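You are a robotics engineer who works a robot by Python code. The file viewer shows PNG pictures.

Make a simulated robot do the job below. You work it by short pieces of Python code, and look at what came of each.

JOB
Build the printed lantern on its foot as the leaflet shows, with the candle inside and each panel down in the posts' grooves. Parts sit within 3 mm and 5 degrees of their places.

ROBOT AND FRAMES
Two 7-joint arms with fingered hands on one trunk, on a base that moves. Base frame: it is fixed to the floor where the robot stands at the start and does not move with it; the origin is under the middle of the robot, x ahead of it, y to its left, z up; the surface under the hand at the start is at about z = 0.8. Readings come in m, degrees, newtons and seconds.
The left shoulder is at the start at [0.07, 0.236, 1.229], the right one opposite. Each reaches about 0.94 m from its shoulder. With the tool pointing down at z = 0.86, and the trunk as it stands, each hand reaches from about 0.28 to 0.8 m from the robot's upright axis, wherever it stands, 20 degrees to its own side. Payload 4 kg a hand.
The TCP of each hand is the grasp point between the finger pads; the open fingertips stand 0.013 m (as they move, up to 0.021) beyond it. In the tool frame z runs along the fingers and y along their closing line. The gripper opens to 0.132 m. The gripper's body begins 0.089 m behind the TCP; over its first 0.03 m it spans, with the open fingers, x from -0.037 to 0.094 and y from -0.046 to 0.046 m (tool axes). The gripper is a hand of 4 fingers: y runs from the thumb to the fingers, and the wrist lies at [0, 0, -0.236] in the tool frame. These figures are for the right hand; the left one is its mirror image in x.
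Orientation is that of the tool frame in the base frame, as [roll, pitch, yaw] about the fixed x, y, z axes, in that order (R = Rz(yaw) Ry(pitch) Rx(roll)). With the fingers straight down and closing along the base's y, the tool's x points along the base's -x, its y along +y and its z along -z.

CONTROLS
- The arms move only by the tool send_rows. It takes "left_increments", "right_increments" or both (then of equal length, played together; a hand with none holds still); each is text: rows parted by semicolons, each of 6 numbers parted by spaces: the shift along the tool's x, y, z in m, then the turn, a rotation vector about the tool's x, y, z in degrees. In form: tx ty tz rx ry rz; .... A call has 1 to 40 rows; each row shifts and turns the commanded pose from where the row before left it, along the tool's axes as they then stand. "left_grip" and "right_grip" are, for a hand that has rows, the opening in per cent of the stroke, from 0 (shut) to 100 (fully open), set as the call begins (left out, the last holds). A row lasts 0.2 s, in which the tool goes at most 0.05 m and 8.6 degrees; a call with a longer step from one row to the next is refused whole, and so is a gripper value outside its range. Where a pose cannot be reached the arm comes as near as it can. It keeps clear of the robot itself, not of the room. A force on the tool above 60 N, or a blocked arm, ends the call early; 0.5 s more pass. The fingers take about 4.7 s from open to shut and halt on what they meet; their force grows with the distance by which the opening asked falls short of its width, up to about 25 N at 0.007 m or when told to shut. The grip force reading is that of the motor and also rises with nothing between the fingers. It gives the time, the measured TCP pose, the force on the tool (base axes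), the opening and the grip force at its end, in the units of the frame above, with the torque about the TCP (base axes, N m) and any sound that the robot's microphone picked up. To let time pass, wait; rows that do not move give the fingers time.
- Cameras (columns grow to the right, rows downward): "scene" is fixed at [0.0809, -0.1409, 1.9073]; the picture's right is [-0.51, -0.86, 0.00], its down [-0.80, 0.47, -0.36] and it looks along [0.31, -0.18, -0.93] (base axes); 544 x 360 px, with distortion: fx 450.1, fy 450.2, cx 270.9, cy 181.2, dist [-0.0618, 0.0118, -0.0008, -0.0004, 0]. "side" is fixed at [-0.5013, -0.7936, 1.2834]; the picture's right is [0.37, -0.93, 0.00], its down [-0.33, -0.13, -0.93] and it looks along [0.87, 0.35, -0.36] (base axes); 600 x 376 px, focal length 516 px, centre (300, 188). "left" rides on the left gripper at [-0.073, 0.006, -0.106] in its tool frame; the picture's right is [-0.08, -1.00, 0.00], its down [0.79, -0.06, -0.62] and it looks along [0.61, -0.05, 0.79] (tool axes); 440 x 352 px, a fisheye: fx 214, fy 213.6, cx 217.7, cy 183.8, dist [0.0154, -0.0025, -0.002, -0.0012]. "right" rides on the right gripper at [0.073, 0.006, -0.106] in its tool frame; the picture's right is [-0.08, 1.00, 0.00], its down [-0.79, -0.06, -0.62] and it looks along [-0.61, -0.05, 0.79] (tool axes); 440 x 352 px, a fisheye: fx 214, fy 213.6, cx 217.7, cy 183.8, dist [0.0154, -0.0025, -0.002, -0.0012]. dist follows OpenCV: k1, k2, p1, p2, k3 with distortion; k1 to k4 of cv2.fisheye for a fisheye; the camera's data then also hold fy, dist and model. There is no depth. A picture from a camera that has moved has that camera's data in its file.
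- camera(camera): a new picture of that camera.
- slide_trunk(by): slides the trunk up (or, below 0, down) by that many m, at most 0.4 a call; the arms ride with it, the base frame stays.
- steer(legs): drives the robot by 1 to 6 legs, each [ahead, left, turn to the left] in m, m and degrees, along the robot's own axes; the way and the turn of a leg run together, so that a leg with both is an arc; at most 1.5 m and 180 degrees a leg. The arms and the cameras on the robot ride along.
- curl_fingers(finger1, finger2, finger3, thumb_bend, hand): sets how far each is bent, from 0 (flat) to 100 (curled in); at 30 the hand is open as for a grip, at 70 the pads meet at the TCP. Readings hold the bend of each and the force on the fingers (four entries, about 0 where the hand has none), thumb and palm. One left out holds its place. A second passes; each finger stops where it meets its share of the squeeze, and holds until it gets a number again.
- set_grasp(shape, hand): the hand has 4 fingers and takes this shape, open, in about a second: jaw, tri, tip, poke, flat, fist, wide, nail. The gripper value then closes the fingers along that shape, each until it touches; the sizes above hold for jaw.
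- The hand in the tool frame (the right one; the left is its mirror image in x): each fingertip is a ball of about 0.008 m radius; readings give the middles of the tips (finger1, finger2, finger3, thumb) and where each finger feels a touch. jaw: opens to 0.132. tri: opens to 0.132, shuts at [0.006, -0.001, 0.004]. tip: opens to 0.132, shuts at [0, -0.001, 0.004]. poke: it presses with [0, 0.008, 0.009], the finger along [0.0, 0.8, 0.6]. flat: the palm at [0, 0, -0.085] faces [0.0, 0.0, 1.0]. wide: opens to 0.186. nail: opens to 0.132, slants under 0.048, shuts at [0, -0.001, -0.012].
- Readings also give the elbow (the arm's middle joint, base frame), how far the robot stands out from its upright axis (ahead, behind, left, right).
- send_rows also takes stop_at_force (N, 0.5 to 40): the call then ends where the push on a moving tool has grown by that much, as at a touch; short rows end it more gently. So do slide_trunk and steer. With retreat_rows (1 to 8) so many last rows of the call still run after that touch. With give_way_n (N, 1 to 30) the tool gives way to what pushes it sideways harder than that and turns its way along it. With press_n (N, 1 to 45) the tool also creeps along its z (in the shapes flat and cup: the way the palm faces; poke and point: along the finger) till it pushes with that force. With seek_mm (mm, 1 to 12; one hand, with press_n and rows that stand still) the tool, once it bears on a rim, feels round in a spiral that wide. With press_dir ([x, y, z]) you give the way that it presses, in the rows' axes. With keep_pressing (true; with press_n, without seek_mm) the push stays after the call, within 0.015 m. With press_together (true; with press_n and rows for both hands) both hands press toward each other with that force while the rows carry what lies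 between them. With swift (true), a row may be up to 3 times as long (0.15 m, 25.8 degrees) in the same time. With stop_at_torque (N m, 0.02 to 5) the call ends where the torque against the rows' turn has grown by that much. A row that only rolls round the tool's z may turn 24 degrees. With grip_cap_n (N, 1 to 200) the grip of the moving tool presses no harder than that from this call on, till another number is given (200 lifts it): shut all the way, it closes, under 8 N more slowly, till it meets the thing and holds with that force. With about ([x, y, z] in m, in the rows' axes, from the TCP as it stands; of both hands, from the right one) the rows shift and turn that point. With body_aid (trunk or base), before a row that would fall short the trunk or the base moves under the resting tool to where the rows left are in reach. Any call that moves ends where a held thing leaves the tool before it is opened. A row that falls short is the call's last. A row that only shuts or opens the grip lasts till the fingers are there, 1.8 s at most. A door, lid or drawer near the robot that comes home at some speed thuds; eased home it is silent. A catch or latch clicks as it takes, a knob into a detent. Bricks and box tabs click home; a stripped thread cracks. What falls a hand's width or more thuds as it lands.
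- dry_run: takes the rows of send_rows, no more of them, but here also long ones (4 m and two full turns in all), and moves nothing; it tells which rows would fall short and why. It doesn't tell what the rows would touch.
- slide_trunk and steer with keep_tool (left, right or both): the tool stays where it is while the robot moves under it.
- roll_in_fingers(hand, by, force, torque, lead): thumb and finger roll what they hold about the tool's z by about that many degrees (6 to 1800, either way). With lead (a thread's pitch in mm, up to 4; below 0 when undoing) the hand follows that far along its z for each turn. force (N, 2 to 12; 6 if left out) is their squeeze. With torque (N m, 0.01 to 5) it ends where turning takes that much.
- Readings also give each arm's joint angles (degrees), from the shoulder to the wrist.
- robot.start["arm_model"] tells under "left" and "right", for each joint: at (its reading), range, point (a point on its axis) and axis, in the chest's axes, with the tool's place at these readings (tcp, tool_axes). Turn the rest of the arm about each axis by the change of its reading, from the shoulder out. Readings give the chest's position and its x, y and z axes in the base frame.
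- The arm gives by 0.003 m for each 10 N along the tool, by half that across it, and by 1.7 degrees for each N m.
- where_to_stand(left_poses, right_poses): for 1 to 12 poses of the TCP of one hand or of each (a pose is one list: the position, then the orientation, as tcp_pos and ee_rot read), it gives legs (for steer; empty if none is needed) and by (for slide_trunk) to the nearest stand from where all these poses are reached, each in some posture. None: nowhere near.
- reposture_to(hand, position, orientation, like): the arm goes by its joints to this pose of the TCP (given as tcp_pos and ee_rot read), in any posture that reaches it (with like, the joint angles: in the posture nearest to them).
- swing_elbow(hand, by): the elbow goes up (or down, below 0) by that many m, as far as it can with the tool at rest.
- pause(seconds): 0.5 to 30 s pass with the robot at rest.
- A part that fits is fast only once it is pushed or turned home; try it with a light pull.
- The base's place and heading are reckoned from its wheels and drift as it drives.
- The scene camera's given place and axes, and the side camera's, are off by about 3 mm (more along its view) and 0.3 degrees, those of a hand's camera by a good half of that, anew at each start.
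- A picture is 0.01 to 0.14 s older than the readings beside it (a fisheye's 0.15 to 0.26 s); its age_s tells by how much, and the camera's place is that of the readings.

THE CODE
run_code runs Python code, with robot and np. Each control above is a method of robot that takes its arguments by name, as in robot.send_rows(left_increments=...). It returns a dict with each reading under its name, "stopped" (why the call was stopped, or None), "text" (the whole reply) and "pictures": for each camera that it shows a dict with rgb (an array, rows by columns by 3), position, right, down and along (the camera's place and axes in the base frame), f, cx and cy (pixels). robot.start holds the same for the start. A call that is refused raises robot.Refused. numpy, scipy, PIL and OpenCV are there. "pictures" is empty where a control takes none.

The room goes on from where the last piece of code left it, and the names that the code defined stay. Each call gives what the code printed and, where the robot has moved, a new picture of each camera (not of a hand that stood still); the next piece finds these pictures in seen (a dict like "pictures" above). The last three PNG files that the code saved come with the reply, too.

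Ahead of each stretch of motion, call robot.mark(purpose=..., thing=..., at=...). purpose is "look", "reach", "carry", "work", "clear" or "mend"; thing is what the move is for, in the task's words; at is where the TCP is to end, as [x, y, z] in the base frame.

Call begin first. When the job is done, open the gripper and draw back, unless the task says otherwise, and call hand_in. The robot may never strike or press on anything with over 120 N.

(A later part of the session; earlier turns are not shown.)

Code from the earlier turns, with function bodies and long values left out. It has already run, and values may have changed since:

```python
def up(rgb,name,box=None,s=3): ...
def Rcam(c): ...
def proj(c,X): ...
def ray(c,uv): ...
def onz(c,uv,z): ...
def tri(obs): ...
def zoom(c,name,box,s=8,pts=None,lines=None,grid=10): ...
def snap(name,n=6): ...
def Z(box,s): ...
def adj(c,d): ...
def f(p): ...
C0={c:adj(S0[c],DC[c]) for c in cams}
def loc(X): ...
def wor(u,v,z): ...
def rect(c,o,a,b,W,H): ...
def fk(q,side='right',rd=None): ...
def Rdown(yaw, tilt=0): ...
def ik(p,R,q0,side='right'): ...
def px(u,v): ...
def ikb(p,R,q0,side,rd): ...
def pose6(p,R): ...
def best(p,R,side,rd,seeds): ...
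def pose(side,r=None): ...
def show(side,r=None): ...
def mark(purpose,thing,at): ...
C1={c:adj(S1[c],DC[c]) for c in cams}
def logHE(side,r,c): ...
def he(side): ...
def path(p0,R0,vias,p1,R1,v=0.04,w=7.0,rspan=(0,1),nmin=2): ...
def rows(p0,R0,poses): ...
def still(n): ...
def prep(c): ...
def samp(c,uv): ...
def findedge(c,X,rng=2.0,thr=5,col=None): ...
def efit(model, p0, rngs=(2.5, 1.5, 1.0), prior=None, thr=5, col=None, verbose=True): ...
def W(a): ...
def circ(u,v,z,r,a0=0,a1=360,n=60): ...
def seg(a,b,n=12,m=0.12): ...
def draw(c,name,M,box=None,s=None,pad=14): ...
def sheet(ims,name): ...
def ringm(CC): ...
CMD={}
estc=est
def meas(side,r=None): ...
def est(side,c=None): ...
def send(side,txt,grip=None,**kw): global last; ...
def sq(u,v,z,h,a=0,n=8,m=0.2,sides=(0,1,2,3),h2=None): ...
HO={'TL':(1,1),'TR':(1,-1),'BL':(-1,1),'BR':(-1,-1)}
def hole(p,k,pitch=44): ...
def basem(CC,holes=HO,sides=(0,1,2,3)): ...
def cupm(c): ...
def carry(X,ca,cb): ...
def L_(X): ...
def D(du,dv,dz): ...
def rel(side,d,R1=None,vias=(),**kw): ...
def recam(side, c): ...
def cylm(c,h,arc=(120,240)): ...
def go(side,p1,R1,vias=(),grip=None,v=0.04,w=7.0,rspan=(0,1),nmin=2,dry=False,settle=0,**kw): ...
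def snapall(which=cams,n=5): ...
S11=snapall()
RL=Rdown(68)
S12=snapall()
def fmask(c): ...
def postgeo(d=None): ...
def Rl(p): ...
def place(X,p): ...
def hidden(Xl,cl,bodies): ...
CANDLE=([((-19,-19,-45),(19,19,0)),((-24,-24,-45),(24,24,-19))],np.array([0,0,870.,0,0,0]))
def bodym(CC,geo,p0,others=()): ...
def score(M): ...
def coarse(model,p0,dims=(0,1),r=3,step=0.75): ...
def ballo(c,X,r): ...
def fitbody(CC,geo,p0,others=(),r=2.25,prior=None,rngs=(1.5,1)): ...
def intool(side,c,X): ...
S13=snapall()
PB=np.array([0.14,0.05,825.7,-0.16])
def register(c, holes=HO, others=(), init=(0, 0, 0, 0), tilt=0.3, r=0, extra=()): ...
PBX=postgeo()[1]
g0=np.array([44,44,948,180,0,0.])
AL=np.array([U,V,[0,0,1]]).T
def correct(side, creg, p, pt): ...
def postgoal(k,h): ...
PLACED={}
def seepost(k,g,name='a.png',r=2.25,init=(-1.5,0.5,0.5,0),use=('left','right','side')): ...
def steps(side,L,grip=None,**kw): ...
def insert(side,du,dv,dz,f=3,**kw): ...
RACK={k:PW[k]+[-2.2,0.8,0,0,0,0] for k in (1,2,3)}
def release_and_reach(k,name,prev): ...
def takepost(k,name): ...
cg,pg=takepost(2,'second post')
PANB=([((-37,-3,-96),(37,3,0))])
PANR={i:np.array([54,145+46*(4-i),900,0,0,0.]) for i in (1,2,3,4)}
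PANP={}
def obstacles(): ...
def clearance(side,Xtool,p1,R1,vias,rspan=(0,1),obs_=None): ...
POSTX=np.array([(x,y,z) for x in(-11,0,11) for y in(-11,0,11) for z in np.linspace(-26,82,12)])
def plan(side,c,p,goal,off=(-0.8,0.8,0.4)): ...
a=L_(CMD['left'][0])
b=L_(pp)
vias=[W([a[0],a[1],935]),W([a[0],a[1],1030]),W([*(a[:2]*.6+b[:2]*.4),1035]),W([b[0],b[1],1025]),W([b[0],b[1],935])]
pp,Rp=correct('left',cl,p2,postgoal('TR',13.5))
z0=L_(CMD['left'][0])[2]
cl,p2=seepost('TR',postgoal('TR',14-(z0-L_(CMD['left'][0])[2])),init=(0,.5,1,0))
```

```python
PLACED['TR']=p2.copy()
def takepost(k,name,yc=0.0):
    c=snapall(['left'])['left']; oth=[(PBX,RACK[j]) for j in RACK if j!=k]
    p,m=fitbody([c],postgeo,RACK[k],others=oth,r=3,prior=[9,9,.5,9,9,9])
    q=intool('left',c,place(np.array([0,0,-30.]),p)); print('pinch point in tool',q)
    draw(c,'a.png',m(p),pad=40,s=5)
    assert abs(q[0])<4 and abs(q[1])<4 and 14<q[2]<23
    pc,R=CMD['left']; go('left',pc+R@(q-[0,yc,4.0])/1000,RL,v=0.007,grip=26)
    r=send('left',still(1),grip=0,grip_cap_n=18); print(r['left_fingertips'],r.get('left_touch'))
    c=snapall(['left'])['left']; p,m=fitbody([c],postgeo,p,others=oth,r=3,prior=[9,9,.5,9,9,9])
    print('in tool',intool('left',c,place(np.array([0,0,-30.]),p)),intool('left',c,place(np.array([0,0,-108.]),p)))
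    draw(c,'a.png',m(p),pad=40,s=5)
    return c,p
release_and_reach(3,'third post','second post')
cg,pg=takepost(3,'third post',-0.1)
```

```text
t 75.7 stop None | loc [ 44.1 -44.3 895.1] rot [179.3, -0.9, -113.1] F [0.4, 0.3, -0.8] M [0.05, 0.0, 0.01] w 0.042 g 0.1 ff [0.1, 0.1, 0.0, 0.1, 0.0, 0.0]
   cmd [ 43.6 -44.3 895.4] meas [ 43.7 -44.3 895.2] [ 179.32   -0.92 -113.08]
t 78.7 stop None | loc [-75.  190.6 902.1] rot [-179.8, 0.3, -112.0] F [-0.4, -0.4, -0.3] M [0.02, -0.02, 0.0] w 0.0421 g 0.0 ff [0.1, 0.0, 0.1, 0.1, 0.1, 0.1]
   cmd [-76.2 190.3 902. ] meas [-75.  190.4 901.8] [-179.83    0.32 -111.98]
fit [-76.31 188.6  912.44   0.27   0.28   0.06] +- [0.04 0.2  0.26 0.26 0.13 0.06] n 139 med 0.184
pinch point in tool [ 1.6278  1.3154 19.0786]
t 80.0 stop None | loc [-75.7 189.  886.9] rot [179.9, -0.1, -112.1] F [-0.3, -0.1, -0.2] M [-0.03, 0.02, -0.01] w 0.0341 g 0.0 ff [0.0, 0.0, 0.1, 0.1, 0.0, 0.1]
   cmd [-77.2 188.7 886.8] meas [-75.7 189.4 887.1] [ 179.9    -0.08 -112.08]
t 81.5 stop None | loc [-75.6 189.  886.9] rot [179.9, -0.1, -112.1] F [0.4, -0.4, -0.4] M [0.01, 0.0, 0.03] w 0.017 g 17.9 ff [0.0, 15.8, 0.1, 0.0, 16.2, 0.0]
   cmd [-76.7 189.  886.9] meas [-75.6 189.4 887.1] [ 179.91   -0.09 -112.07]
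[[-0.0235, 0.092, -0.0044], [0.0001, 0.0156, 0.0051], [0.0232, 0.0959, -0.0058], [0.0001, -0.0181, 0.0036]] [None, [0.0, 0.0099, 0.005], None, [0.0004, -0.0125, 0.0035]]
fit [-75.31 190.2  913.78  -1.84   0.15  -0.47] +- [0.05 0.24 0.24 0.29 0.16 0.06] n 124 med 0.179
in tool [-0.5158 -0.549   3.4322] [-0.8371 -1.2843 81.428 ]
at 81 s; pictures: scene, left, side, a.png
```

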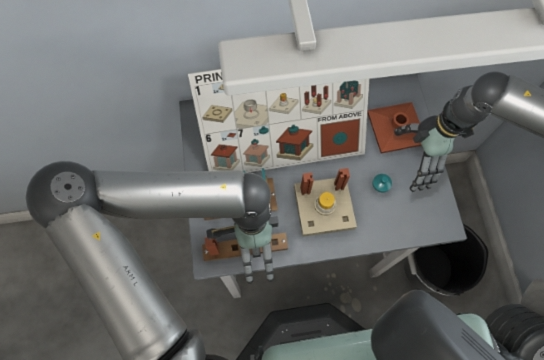

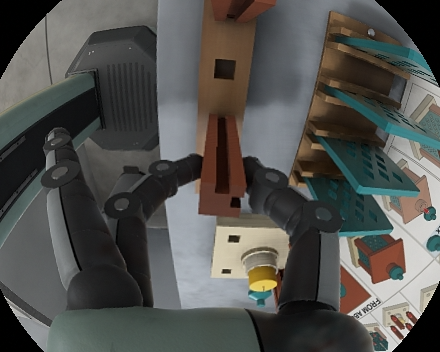

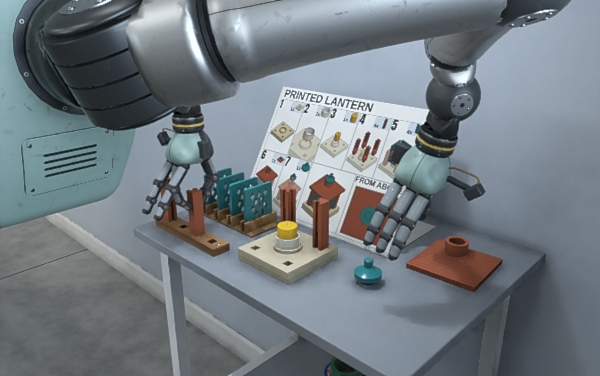

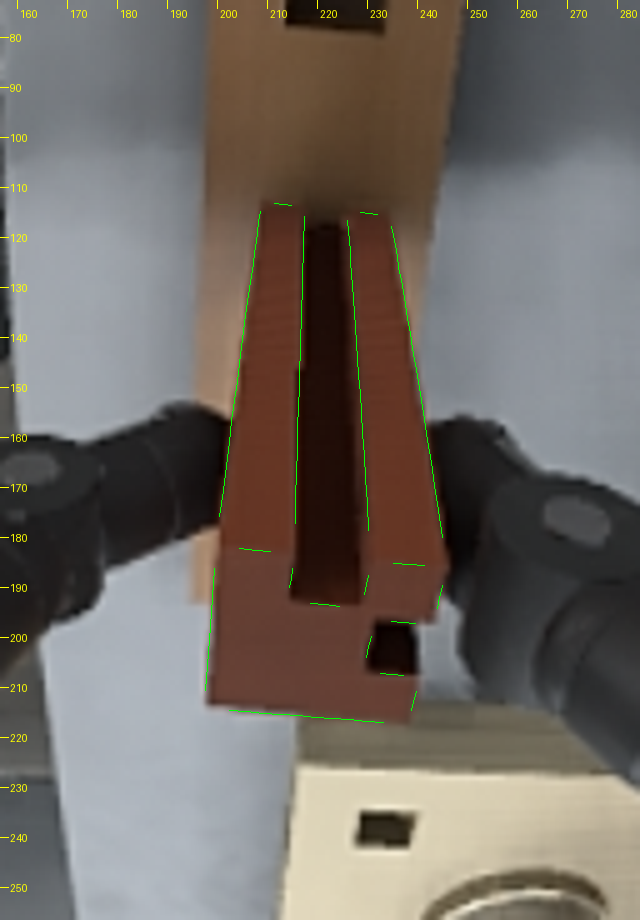

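```python
RACK.pop(3)
pp,Rp=plan('left',cg,pg,postgoal('BR',21)); a=L_(CMD['left'][0]); b=L_(pp)
vias=[W([a[0],a[1],915]),W([a[0],a[1]-5,955]),W([-66,30,960]),W([b[0],b[1],950])]
cl_=clearance('left',POSTX,pp,Rp,vias); print(cl_); assert cl_[0]>8
assert go('left',pp,Rp,vias=vias,dry=True)
mark('carry','third post',pp-[0,0,.021])
r=go('left',pp,Rp,vias=vias,settle=2,v=0.035)
cl,p2=seepost('BR',postgoal('BR',21),r=3,init=(-.8,.8,.8,0))
```

```text
(np.float64(13.4), array([-46., -41., 932.]), array([  0.,   0., 870.]))
10 rows: every row is in reach
t 84.4 stop None | loc [-46.7 -43.8 917.1] rot [179.7, -0.2, -110.6] F [-0.3, -0.1, -2.1] M [0.02, 0.01, 0.03] w 0.017 g 17.8 ff [0.0, 16.0, 0.0, 0.0, 16.5, 0.0]
   cmd [-45.3 -43.5 916.5] meas [-46.5 -43.2 917.2] [ 179.66   -0.19 -110.58]
fit [ -1.72   1.87 826.57  -0.15   0.12  -0.09] +- [0.07 0.07 0.17 0.06 0.2  0.18] n 115 med 0.153
fit [  0.51   1.4  824.64   0.19  -0.23   0.44] +- [0.11 0.46 0.3  0.14 0.13 0.21] n 90 med 0.081
fit [-44.44 -43.49 943.16  -0.52  -0.17  -0.52] +- [0.04 0.22 0.22 0.28 0.14 0.06] n 131 med 0.216
fit [-44.53 -43.73 942.81  -1.62  -0.03  -0.39] +- [0.04 0.08 0.06 0.2  0.09 0.05] n 339 med 0.251
tip off [0.5279 0.0215 9.4652]
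tip off [0.186  0.0412 9.1138]
at 84 s; pictures: scene, left, side, a.png
```

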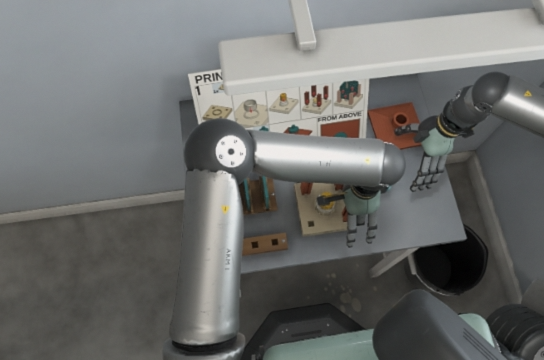

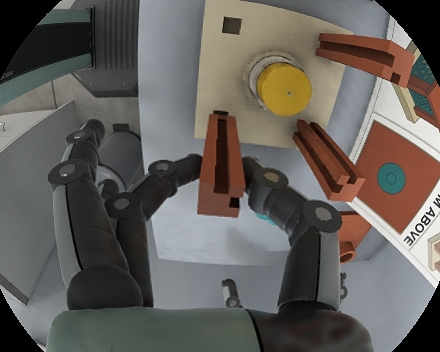

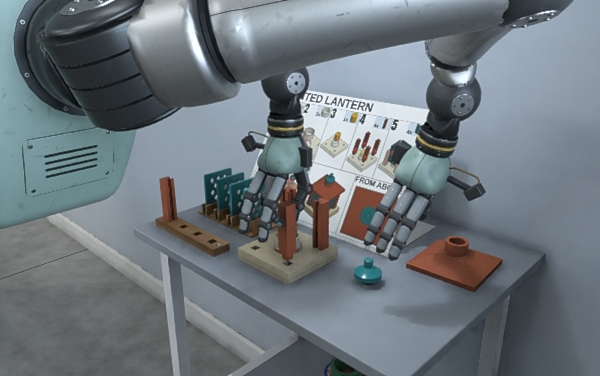

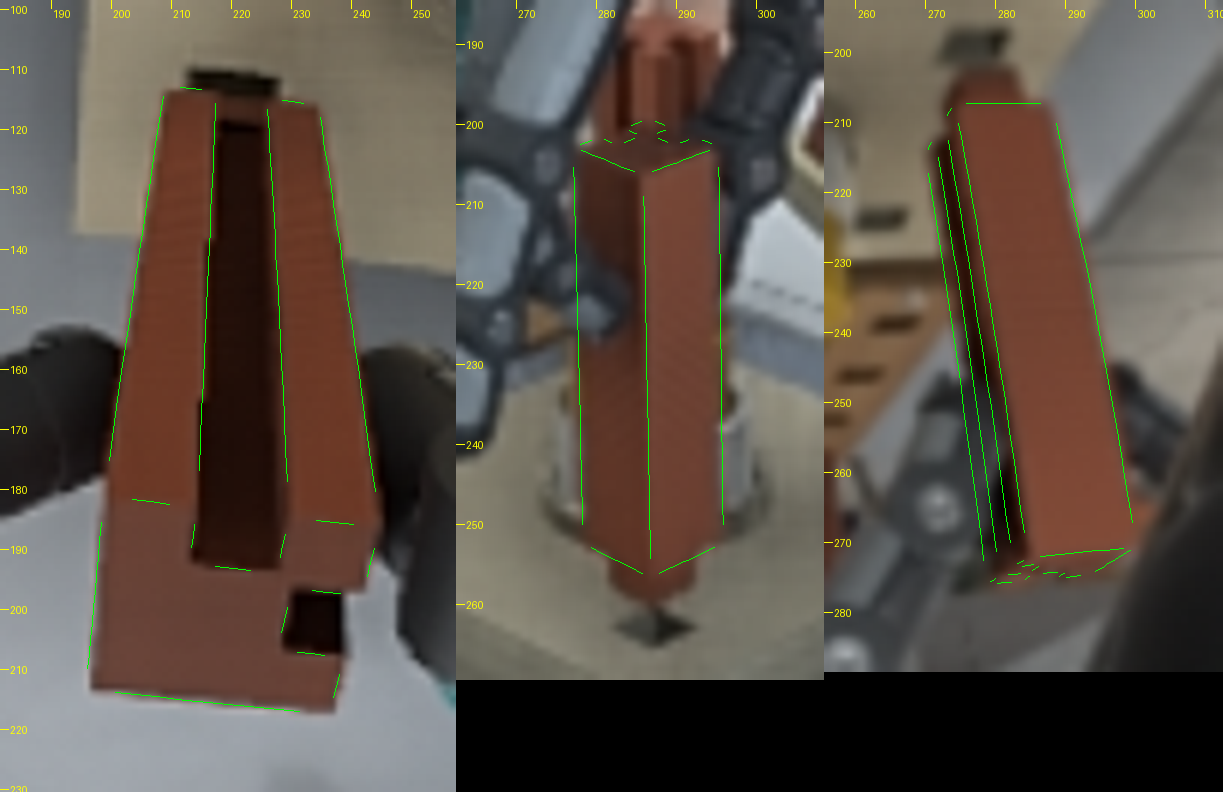

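```python
def finishpost(k,cl,p2):
    pp,Rp=correct('left',cl,p2,postgoal(k,13.5))
    go('left',pp,Rp,v=0.006,settle=1)
    cl,p2=seepost(k,postgoal(k,13.5),init=(-1.5,1,1,0))
    o=place(np.array([0,0,-104.]),p2)-hole(PB,k); h=p2[2]-921.7
    assert np.abs(o[:2]).max()<1.5, o
    z0=L_(CMD['left'][0])[2]
    insert('left',-o[0]*0.9,-o[1]*0.9,h)
    cl,p2=seepost(k,postgoal(k,h-(z0-L_(CMD['left'][0])[2])),init=(-1.5,1,1,0)); print(p2)
    return cl,p2
p2[3]=-1.0
cl,p2=finishpost('BR',cl,p2)
```

```text
t 85.1 stop None | loc [-45.9 -44.2 907.3] rot [179.3, -0.1, -109.7] F [0.4, 0.8, -0.2] M [0.02, 0.0, -0.04] w 0.017 g 18.1 ff [0.0, 16.2, 0.0, 0.0, 16.5, 0.0]
   cmd [-45.3 -43.5 909.1] meas [-46.  -44.4 908.2] [ 179.28   -0.04 -109.7 ]
fit [ -1.48  -0.23 823.42   0.21   0.04  -0.27] +- [0.06 0.07 0.15 0.06 0.18 0.18] n 114 med 0.148
fit [  0.56   1.35 824.89   0.2   -0.18   0.22] +- [0.11 0.49 0.29 0.14 0.13 0.19] n 81 med 0.102
fit [-44.26 -43.58 938.38   0.06   0.11   0.02] +- [0.05 0.22 0.22 0.28 0.13 0.06] n 129 med 0.192
fit [-44.27 -43.68 938.24  -0.08   0.03   0.02] +- [0.04 0.09 0.07 0.18 0.1  0.05] n 309 med 0.209
tip off [-0.3123  0.4608  4.6755]
tip off [-0.3205  0.2032  4.5389]
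t 87.3 stop stopped in row 9 (left hand): the force on the tool changed by as much as was asked; the commanded pose now lies on the row's line, as far along as the tool got | loc [-45.1 -43.3 894.9] rot [179.1, -0.1, -109.7] F [-0.7, 0.7, -0.7] M [0.04, 0.01, 0.01] w 0.017 g 17.8 ff [0.0, 17.0, 0.0, 0.1, 17.6, 0.0]
   cmd [-45.3 -44.  889.8] meas [-45.1 -43.8 895.2] [ 179.16   -0.06 -109.77]
fit [ -1.3   -0.33 826.59  -0.29   0.2   -0.01] +- [0.05 0.07 0.14 0.05 0.17 0.15] n 109 med 0.108
fit [  0.37  -0.18 825.49   0.22   0.03  -0.27] +- [0.11 0.83 0.49 0.15 0.15 0.22] n 69 med 0.102
fit [-43.32 -43.46 922.54   0.2    0.19   0.13] +- [0.05 0.26 0.25 0.31 0.15 0.07] n 122 med 0.262
fit [-43.31 -43.45 922.19   0.34   0.26   0.12] +- [0.04 0.11 0.07 0.25 0.11 0.05] n 324 med 0.264
tip off [  0.409    0.728  -11.1605]
tip off [  0.4401   0.861  -11.5044]
[-43.3142 -43.4518 922.1943   0.3403   0.2578   0.1212]
at 87 s; pictures: scene, left, side, a.png
```

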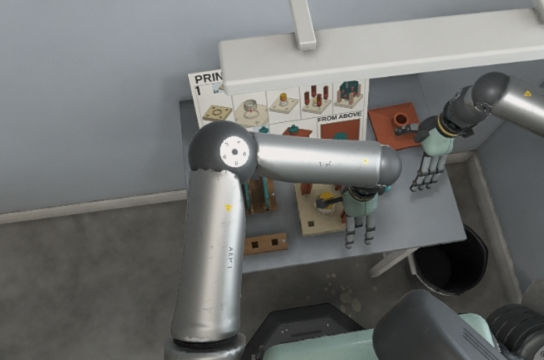

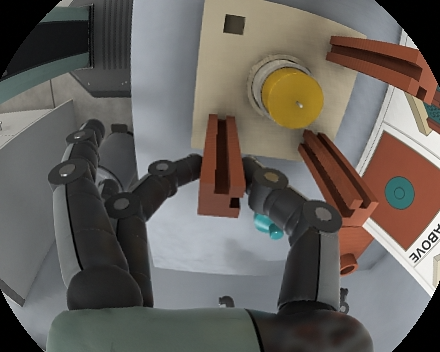

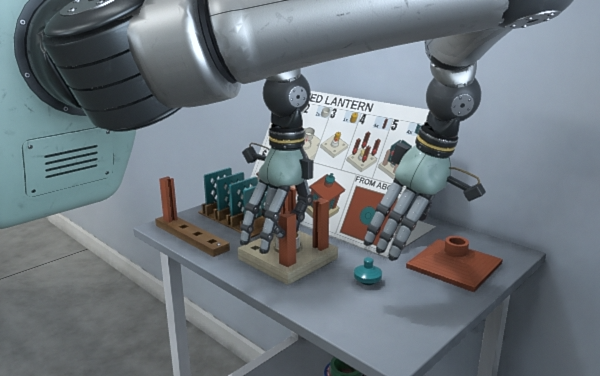

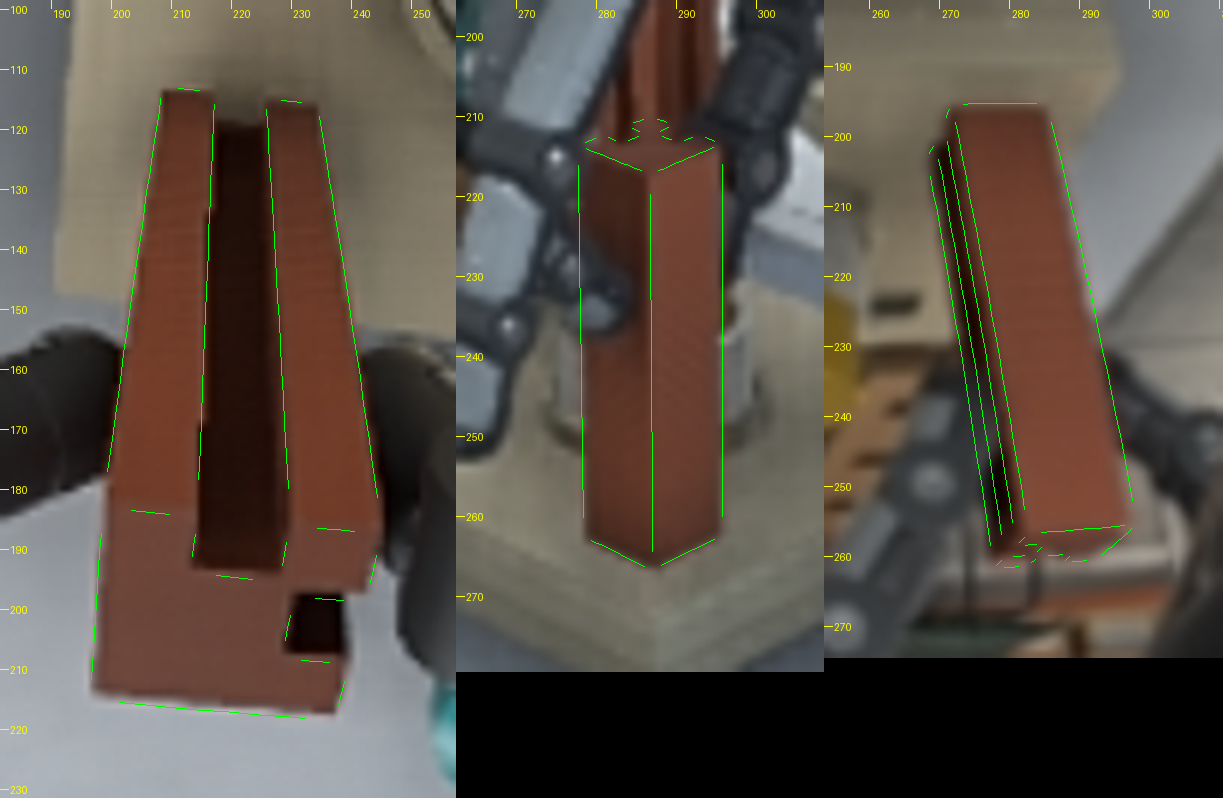

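```python
PLACED['BR']=p2.copy()
release_and_reach(1,'fourth post','third post')
cg,pg=takepost(1,'fourth post',-0.5)
Spick=snapall()
```

```text
t 89.0 stop None | loc [-45.1 -43.2 895. ] rot [179.4, -0.1, -109.7] F [0.5, 0.3, -0.1] M [0.01, 0.01, 0.01] w 0.0415 g 0.1 ff [0.0, 0.0, 0.0, 0.1, 0.1, 0.0]
   cmd [-45.1 -43.8 895.2] meas [-45.1 -43.7 895.3] [ 179.33   -0.06 -109.76]
t 93.1 stop None | loc [-77.2 289.1 901. ] rot [179.8, 0.0, -111.9] F [0.8, -0.1, 0.7] M [0.0, -0.03, -0.02] w 0.0415 g 0.1 ff [0.1, 0.0, 0.0, 0.0, 0.0, 0.0]
   cmd [-76.2 289.7 902. ] meas [-77.1 289.5 901. ] [ 179.83   -0.05 -111.86]
fit [-76.11 289.44 912.91 -90.38   0.02  -0.03] +- [0.05 0.2  0.26 0.29 0.11 0.08] n 103 med 0.172
pinch point in tool [ 0.5167 -0.9704 18.0666]
t 94.1 stop None | loc [-77.3 290.6 887.2] rot [179.8, 0.0, -111.9] F [-0.5, -0.2, 0.5] M [0.0, 0.01, 0.0] w 0.0355 g 0.0 ff [0.0, 0.0, 0.0, 0.0, 0.0, 0.0]
   cmd [-76.1 289.1 887.6] meas [-77.  290.2 887.5] [ 179.79    0.   -111.86]
t 95.8 stop None | loc [-77.4 290.4 887.1] rot [179.8, 0.0, -111.9] F [-0.2, -0.3, -0.8] M [-0.02, -0.04, 0.02] w 0.0186 g 16.7 ff [0.0, 14.3, 0.0, 0.0, 14.4, 0.1]
   cmd [-76.4 289.5 887.6] meas [-77.1 290.1 887.4] [ 179.8    -0.01 -111.85]
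[[-0.0231, 0.092, -0.0032], [0.0001, 0.017, 0.0049], [0.0226, 0.094, -0.0052], [-0.0006, -0.0161, 0.0032]] [None, [0.0, 0.0118, 0.0045], None, [0.0001, -0.0109, 0.0028]]
fit [-78.85 291.   915.19 -93.06  -0.63  -0.87] +- [0.05 0.27 0.27 0.33 0.14 0.16] n 75 med 0.236
in tool [-0.9776  1.5278  2.5257] [-0.1476  0.0708 80.5076]
at 96 s; pictures: scene, left, side, a.png
```

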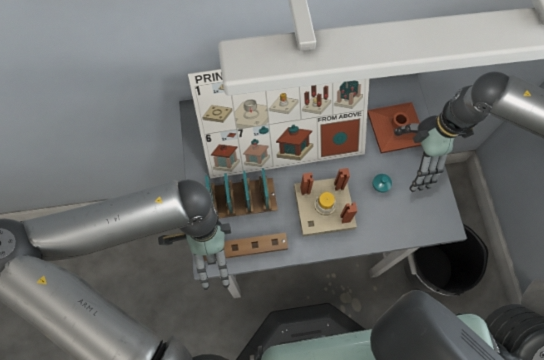

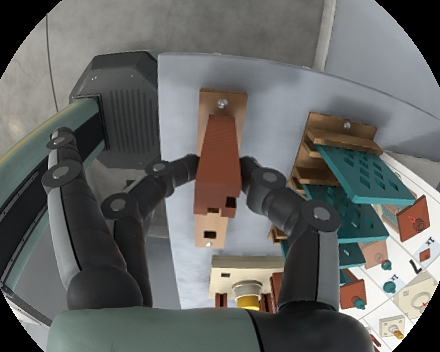

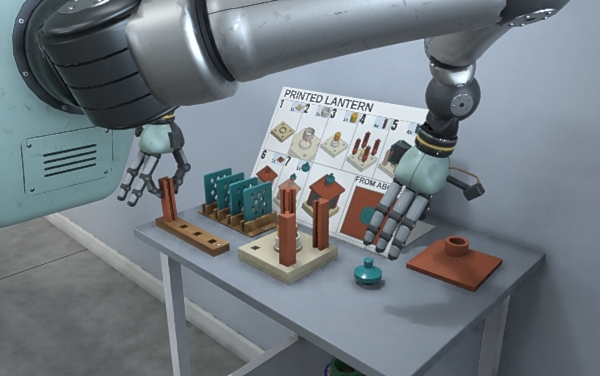

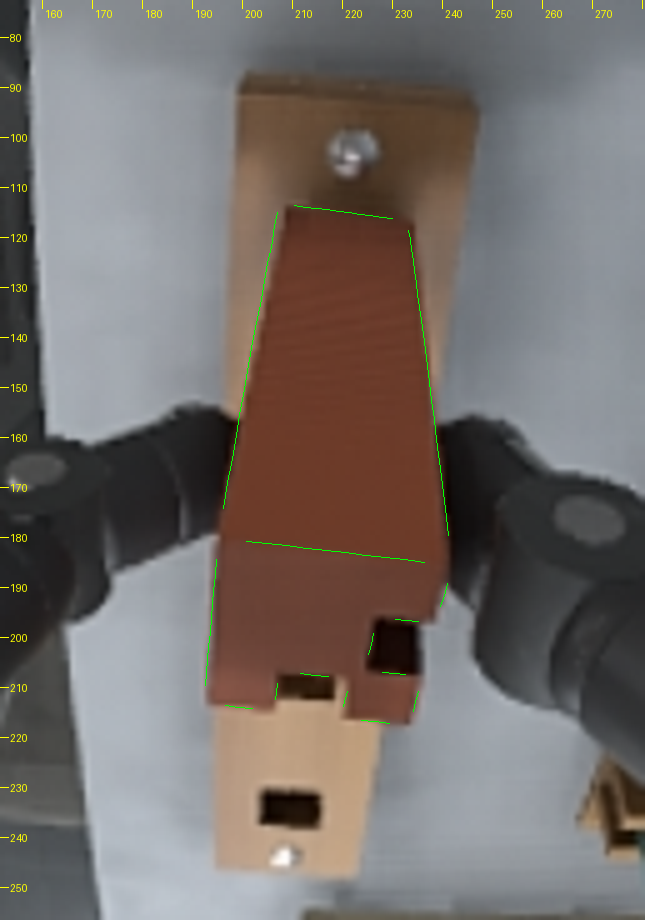

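```python
RACK.pop(1)
pg[5]=-1.3
pp,Rp=plan('left',cg,pg,postgoal('BL',21)); a=L_(CMD['left'][0]); b=L_(pp)
vias=[W([a[0]+.7,a[1],915]),W([a[0],a[1]-5,955]),W([b[0]-5,b[1]+10,958])]
cl_=clearance('left',POSTX,pp,Rp,vias); print(cl_); assert cl_[0]>8
assert go('left',pp,Rp,vias=vias,dry=True)
mark('carry','fourth post',pp-[0,0,.021])
r=go('left',pp,Rp,vias=vias,settle=2,v=0.035,rspan=(.1,1))
cl,p2=seepost('BL',postgoal('BL',21),r=3,init=(-1.3,.5,.8,0))
```

```text
(np.float64(13.9), array([-43.,  44., 916.]), array([  0.,   0., 870.]))
10 rows: every row is in reach
t 98.6 stop None | loc [-42.   43.1 916.6] rot [178.8, 0.5, -108.9] F [0.4, 0.3, -1.6] M [0.0, 0.0, 0.03] w 0.0187 g 18.1 ff [0.0, 15.9, 0.1, 0.1, 16.0, 0.0]
   cmd [-43.1  44.  915.6] meas [-43.   43.4 916.7] [ 178.78    0.53 -108.94]
fit [ -2.33   0.65 827.33  -0.33  -0.13   0.46] +- [0.1  0.14 0.3  0.1  0.2  0.32] n 72 med 0.149
fit [ -1.35   1.09 824.98   0.15  -0.17   0.17] +- [0.11 0.6  0.35 0.14 0.15 0.2 ] n 77 med 0.096
fit [-44.88  43.17 942.12 -88.87   0.3   -1.9 ] +- [0.04 0.24 0.24 0.27 0.14 0.08] n 85 med 0.168
fit [-44.87  43.93 943.07 -87.78   0.04  -2.09] +- [0.04 0.09 0.08 0.21 0.09 0.06] n 380 med 0.25
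tip off [ 2.4295 -0.44    8.4784]
tip off [ 2.8074 -0.1687  9.4382]
at 99 s; pictures: scene, left, side, a.png
```

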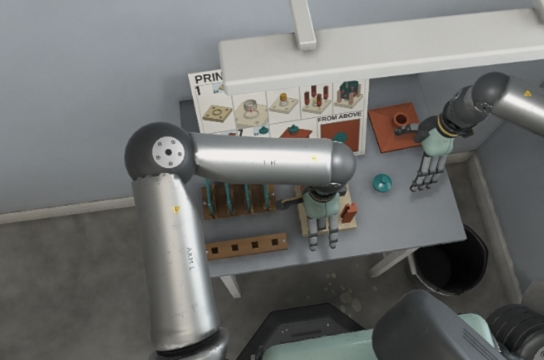

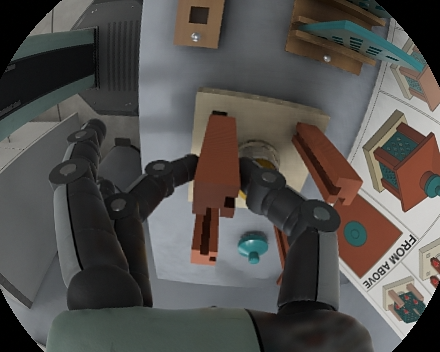

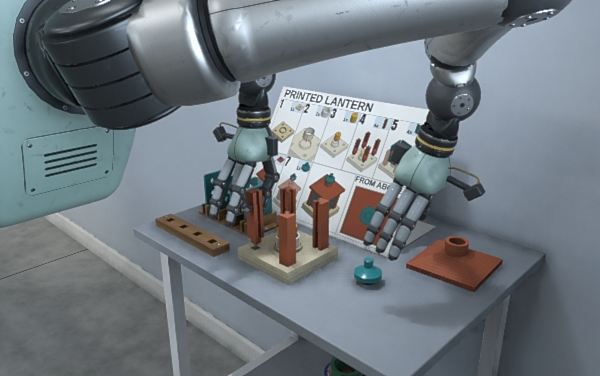

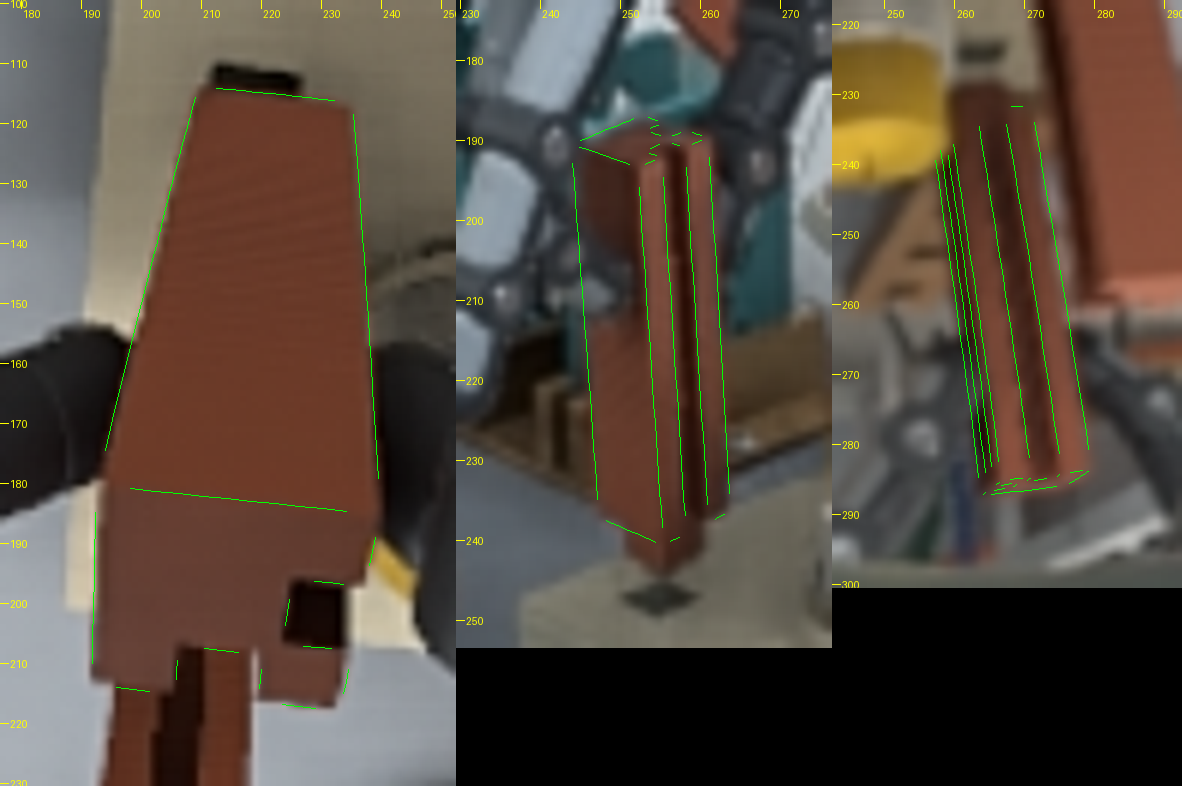

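```python
p2[3]=-88.4; p2[5]=-2.0
pp,Rp=correct('left',cl,p2,postgoal('BL',13.5))
r=go('left',pp,Rp,v=0.006,settle=2)
cl,p2=seepost('BL',postgoal('BL',13.5),init=(-2,.5,1,0))
_=register(snapall(['side'])['side'],others=[(PBX,x) for x in PLACED.values()]+[(PBX,p2)],tilt=0.01)
```

```text
t 100.2 stop None | loc [-43.6  44.3 908.6] rot [176.6, 0.6, -110.7] F [-0.1, -0.4, -1.1] M [-0.01, -0.05, -0.01] w 0.0187 g 17.8 ff [0.0, 15.9, 0.1, 0.0, 16.2, 0.0]
   cmd [-43.  44. 908.] meas [-43.7  43.9 909. ] [ 176.62    0.6  -110.7 ]
fit [ -2.3   -0.01 827.01  -0.16  -0.13  -0.58] +- [0.13 0.15 0.32 0.1  0.17 0.41] n 72 med 0.175
fit [ -1.43   0.53 825.66   0.37   0.12   0.08] +- [0.11 0.69 0.4  0.17 0.16 0.22] n 69 med 0.118
fit [-41.7   43.99 936.1  -90.66   0.05   1.17] +- [0.04 0.23 0.22 0.27 0.14 0.07] n 89 med 0.168
fit [-41.7   43.67 935.76 -90.48   0.64   1.2 ] +- [0.03 0.12 0.1  0.21 0.15 0.06] n 310 med 0.31
tip off [-0.1678 -0.0984  2.4249]
tip off [-0.2301  0.7035  2.0878]
fit [ -1.11  -1.11 826.67  -0.1    0.    -0.  ] +- [1.18 1.21 0.91 0.18 0.01 0.01] n 88 med 0.092
at 100 s; pictures: scene, left, side, a.png
```

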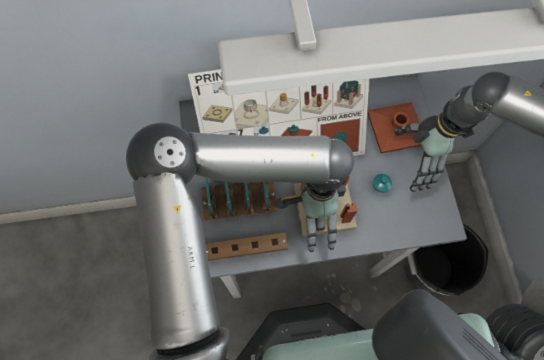

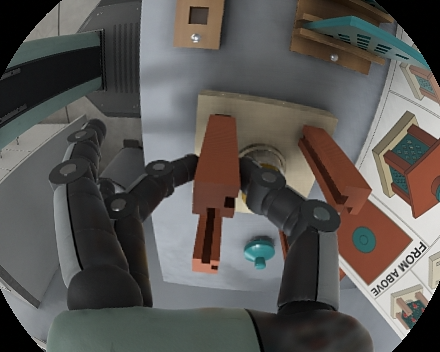

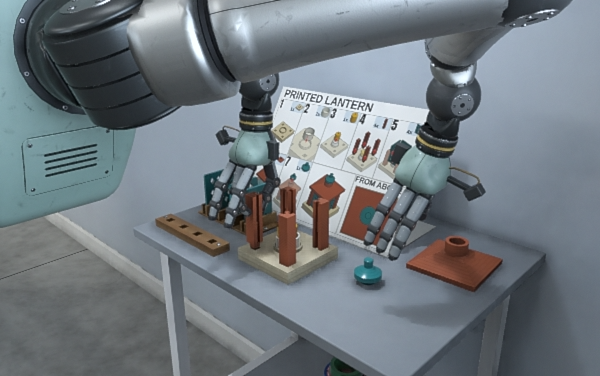

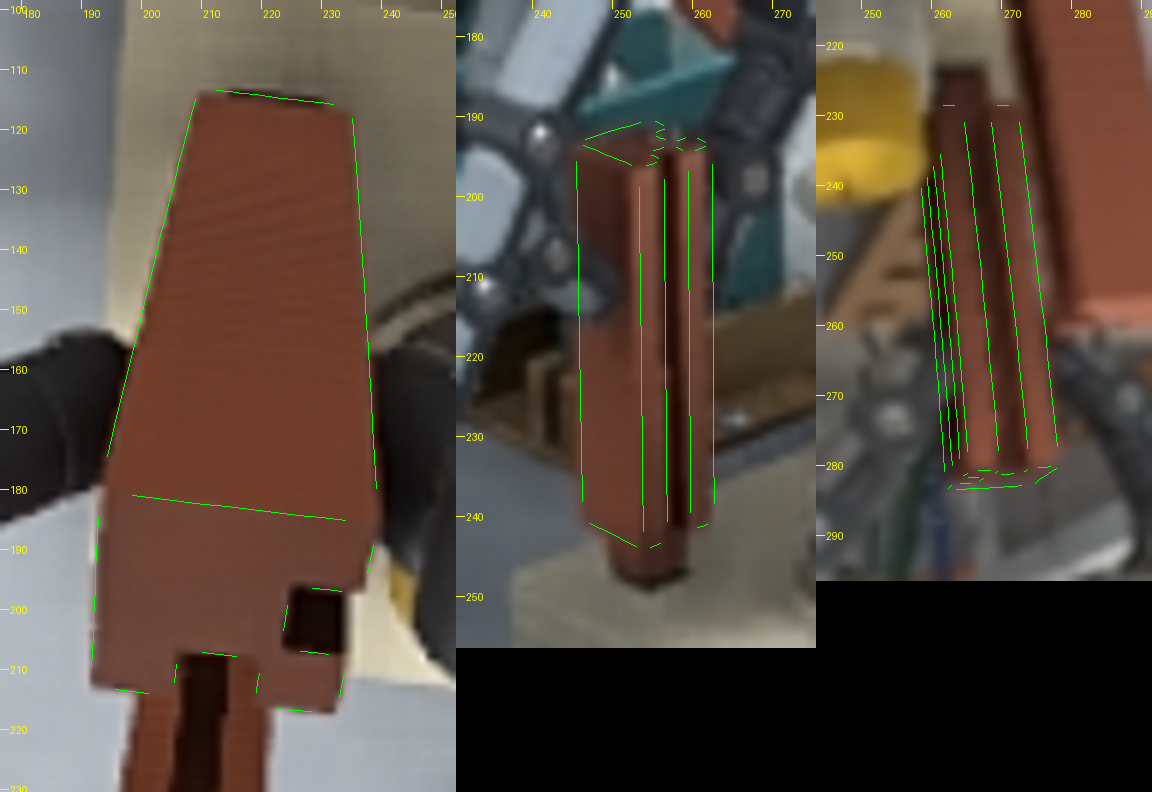

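```python
register.__defaults__=(HO,(),(0,0,0,0),0.1,0,())
z0=L_(CMD['left'][0])[2]
r=insert('left',-0.1,-0.3,14)
cl,p2=seepost('BL',postgoal('BL',14-(z0-L_(CMD['left'][0])[2])),init=(-2,.5,1,0)); print(p2)
```

```text
t 102.5 stop stopped in row 9 (left hand): the force on the tool changed by as much as was asked; the commanded pose now lies on the row's line, as far along as the tool got | loc [-43.1  42.8 894.7] rot [176.6, 0.5, -110.6] F [-0.4, -0.7, 0.0] M [-0.01, -0.01, -0.01] w 0.0191 g 18.1 ff [0.0, 17.1, 0.0, 0.0, 17.3, 0.0]
   cmd [-43.3  43.7 891.9] meas [-43.5  42.9 894.6] [ 176.54    0.57 -110.65]
fit [ -1.47  -0.76 825.83   0.02   0.05  -0.  ] +- [0.09 0.12 0.23 0.1  0.1  0.1 ] n 70 med 0.223
fit [ -1.27   1.27 825.08   0.14   0.04   0.05] +- [0.12 0.62 0.38 0.18 0.1  0.11] n 61 med 0.127
fit [-43.75  44.12 921.56 -90.99   0.3    0.38] +- [0.04 0.2  0.21 0.27 0.11 0.07] n 92 med 0.175
fit [-43.73  44.23 921.64 -90.53   0.3    0.3 ] +- [0.03 0.08 0.07 0.19 0.08 0.06] n 369 med 0.229
tip off [ -0.7412   0.5213 -12.1374]
tip off [ -0.5636   0.6226 -12.0613]
[-43.7322  44.232  921.6357 -90.5256   0.2988   0.3015]
at 103 s; pictures: scene, left, side, a.png
```

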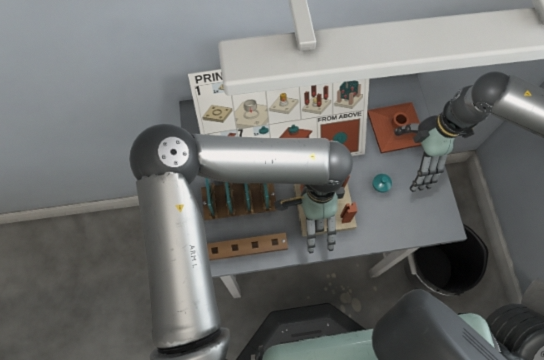

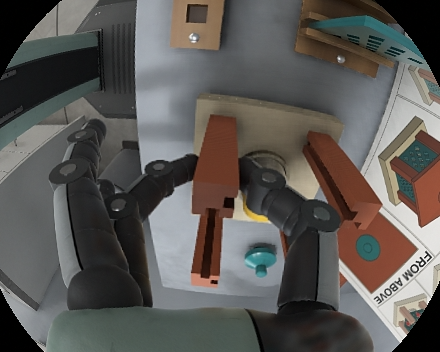

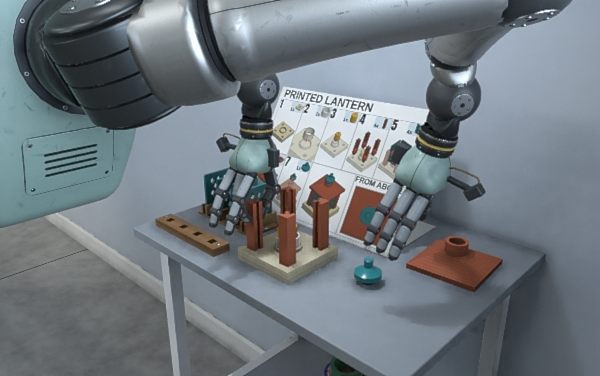

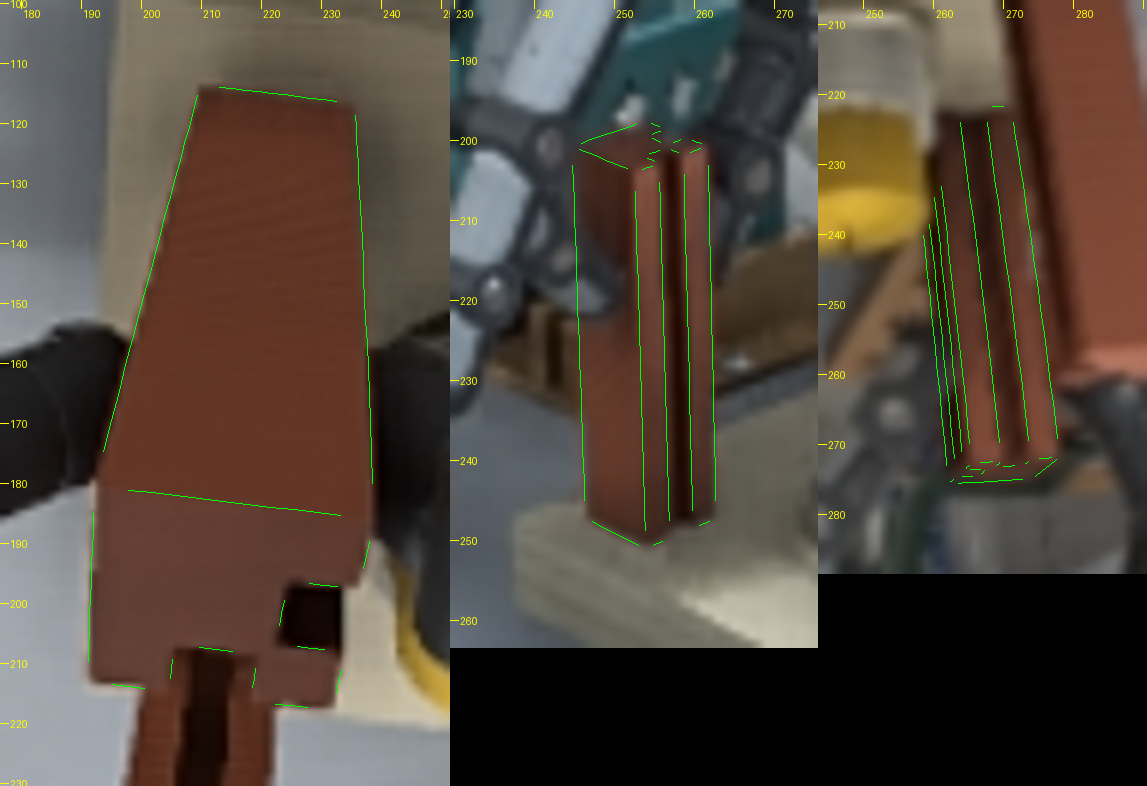

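```python
PLACED['BL']=p2.copy()
c=S12['left']; pt,Rt=estc('left',c)
def tl(uv,x):
    d=Rt.T@ray(c,uv); o=Rt.T@(c['position']-pt); return np.round((o+d*(x/1000-o[0])/d[0])*1000,1)
print('finger joints',tl((135,167),-9),tl((105,208),-10),'nail',tl((126,153),-6),tl((139,153),-6),' thumb joints',tl((295,180),-10),tl((340,222),-12))
ND=[37.,3.,95.]
def pangeo(d=None):
    a,t,H=ND if d is None else d; K=[(a,-t),(a,t),(-a,t),(-a,-t)]; E=[]
    for i,(x,y) in enumerate(K):
        x2,y2=K[(i+1)%4]; n,m=(3,0.35) if i%2==0 else (18,0.06)
        E+=[seg((x,y,0),(x2,y2,0),n,m),seg((x,y,-H),(x2,y2,-H),n,m),seg((x,y,0),(x,y,-H),22,0.05)]
    return E,[((-a,-t,-H),(a,t,0))]
RB=([((-42,-90,-30),(42,90,0))],np.array([54,214,827,0,0,0.]))
c12=register(S12['left'],['BL','BR'],init=(-2.7,1.7,.8,0)); c13=register(S13['left'],others=[(PBX,g0)],init=(-1.5,0,.5,0)); c11=register(S13['right'],others=[(PBX,g0)],init=(0.6,.4,0,0))
for i in (4,3,2,1):
    oth=[(pangeo()[1],PANR[j]) for j in PANR if j!=i]+[RB]
    CC=[c12,C1['side'],C1['scene'],C0['left'],C0['right']]+([c13] if i>2 else [])
    p,m=fitbody(CC,pangeo,np.r_[PANR[i],ND],others=oth,r=1.5,prior=[9,9,9,9,9,9,9,9,.01]); PANR[i]=p[:6]
    if i==4: sheet([draw(x,None,m(p),s=7) for x in(c12,c13,C1['side'])],'a.png')
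zoom(S11['right'],'b.png',(180,220,245,295),12)
```

```text
finger joints [ -9.   47.  -13.5] [-10.   50.6 -47. ] nail [-6.  60.1  6. ] [-6.  51.3  6.5]  thumb joints [-10.  -40.1 -17.7] [-12.  -53.1 -50.2]
fit [ -2.73   1.87 826.67  -0.22   0.02   0.03] +- [0.11 0.31 0.36 0.1  0.09 0.09] n 120 med 0.199
fit [ -1.55   0.17 826.37  -0.15  -0.06   0.  ] +- [0.05 0.05 0.12 0.04 0.11 0.08] n 166 med 0.102
fit [  0.76   0.32 825.41   0.08   0.01   0.06] +- [0.1  0.4  0.22 0.11 0.07 0.09] n 178 med 0.15
fit [ 55.18 145.56 900.05  -0.13   0.18   0.04  37.67   3.12  95.  ] +- [0.08 0.04 0.06 0.07 0.09 0.1  0.05 0.03 0.01] n 490 med 0.15
fit [ 55.01 191.45 900.18  -0.17   0.05  -0.02  37.48   3.09  95.  ] +- [0.09 0.04 0.06 0.07 0.1  0.1  0.07 0.03 0.01] n 445 med 0.149
fit [ 54.79 237.07 900.12  -0.06   0.49  -0.51  37.42   3.18  95.  ] +- [0.14 0.05 0.1  0.09 0.11 0.2  0.11 0.04 0.01] n 387 med 0.184
fit [ 55.42 282.74 900.47  -0.08   0.88  -0.63  37.6    3.29  95.  ] +- [0.12 0.07 0.1  0.15 0.2  0.21 0.1  0.07 0.01] n 294 med 0.125
at 103 s; pictures: a.png, b.png
```

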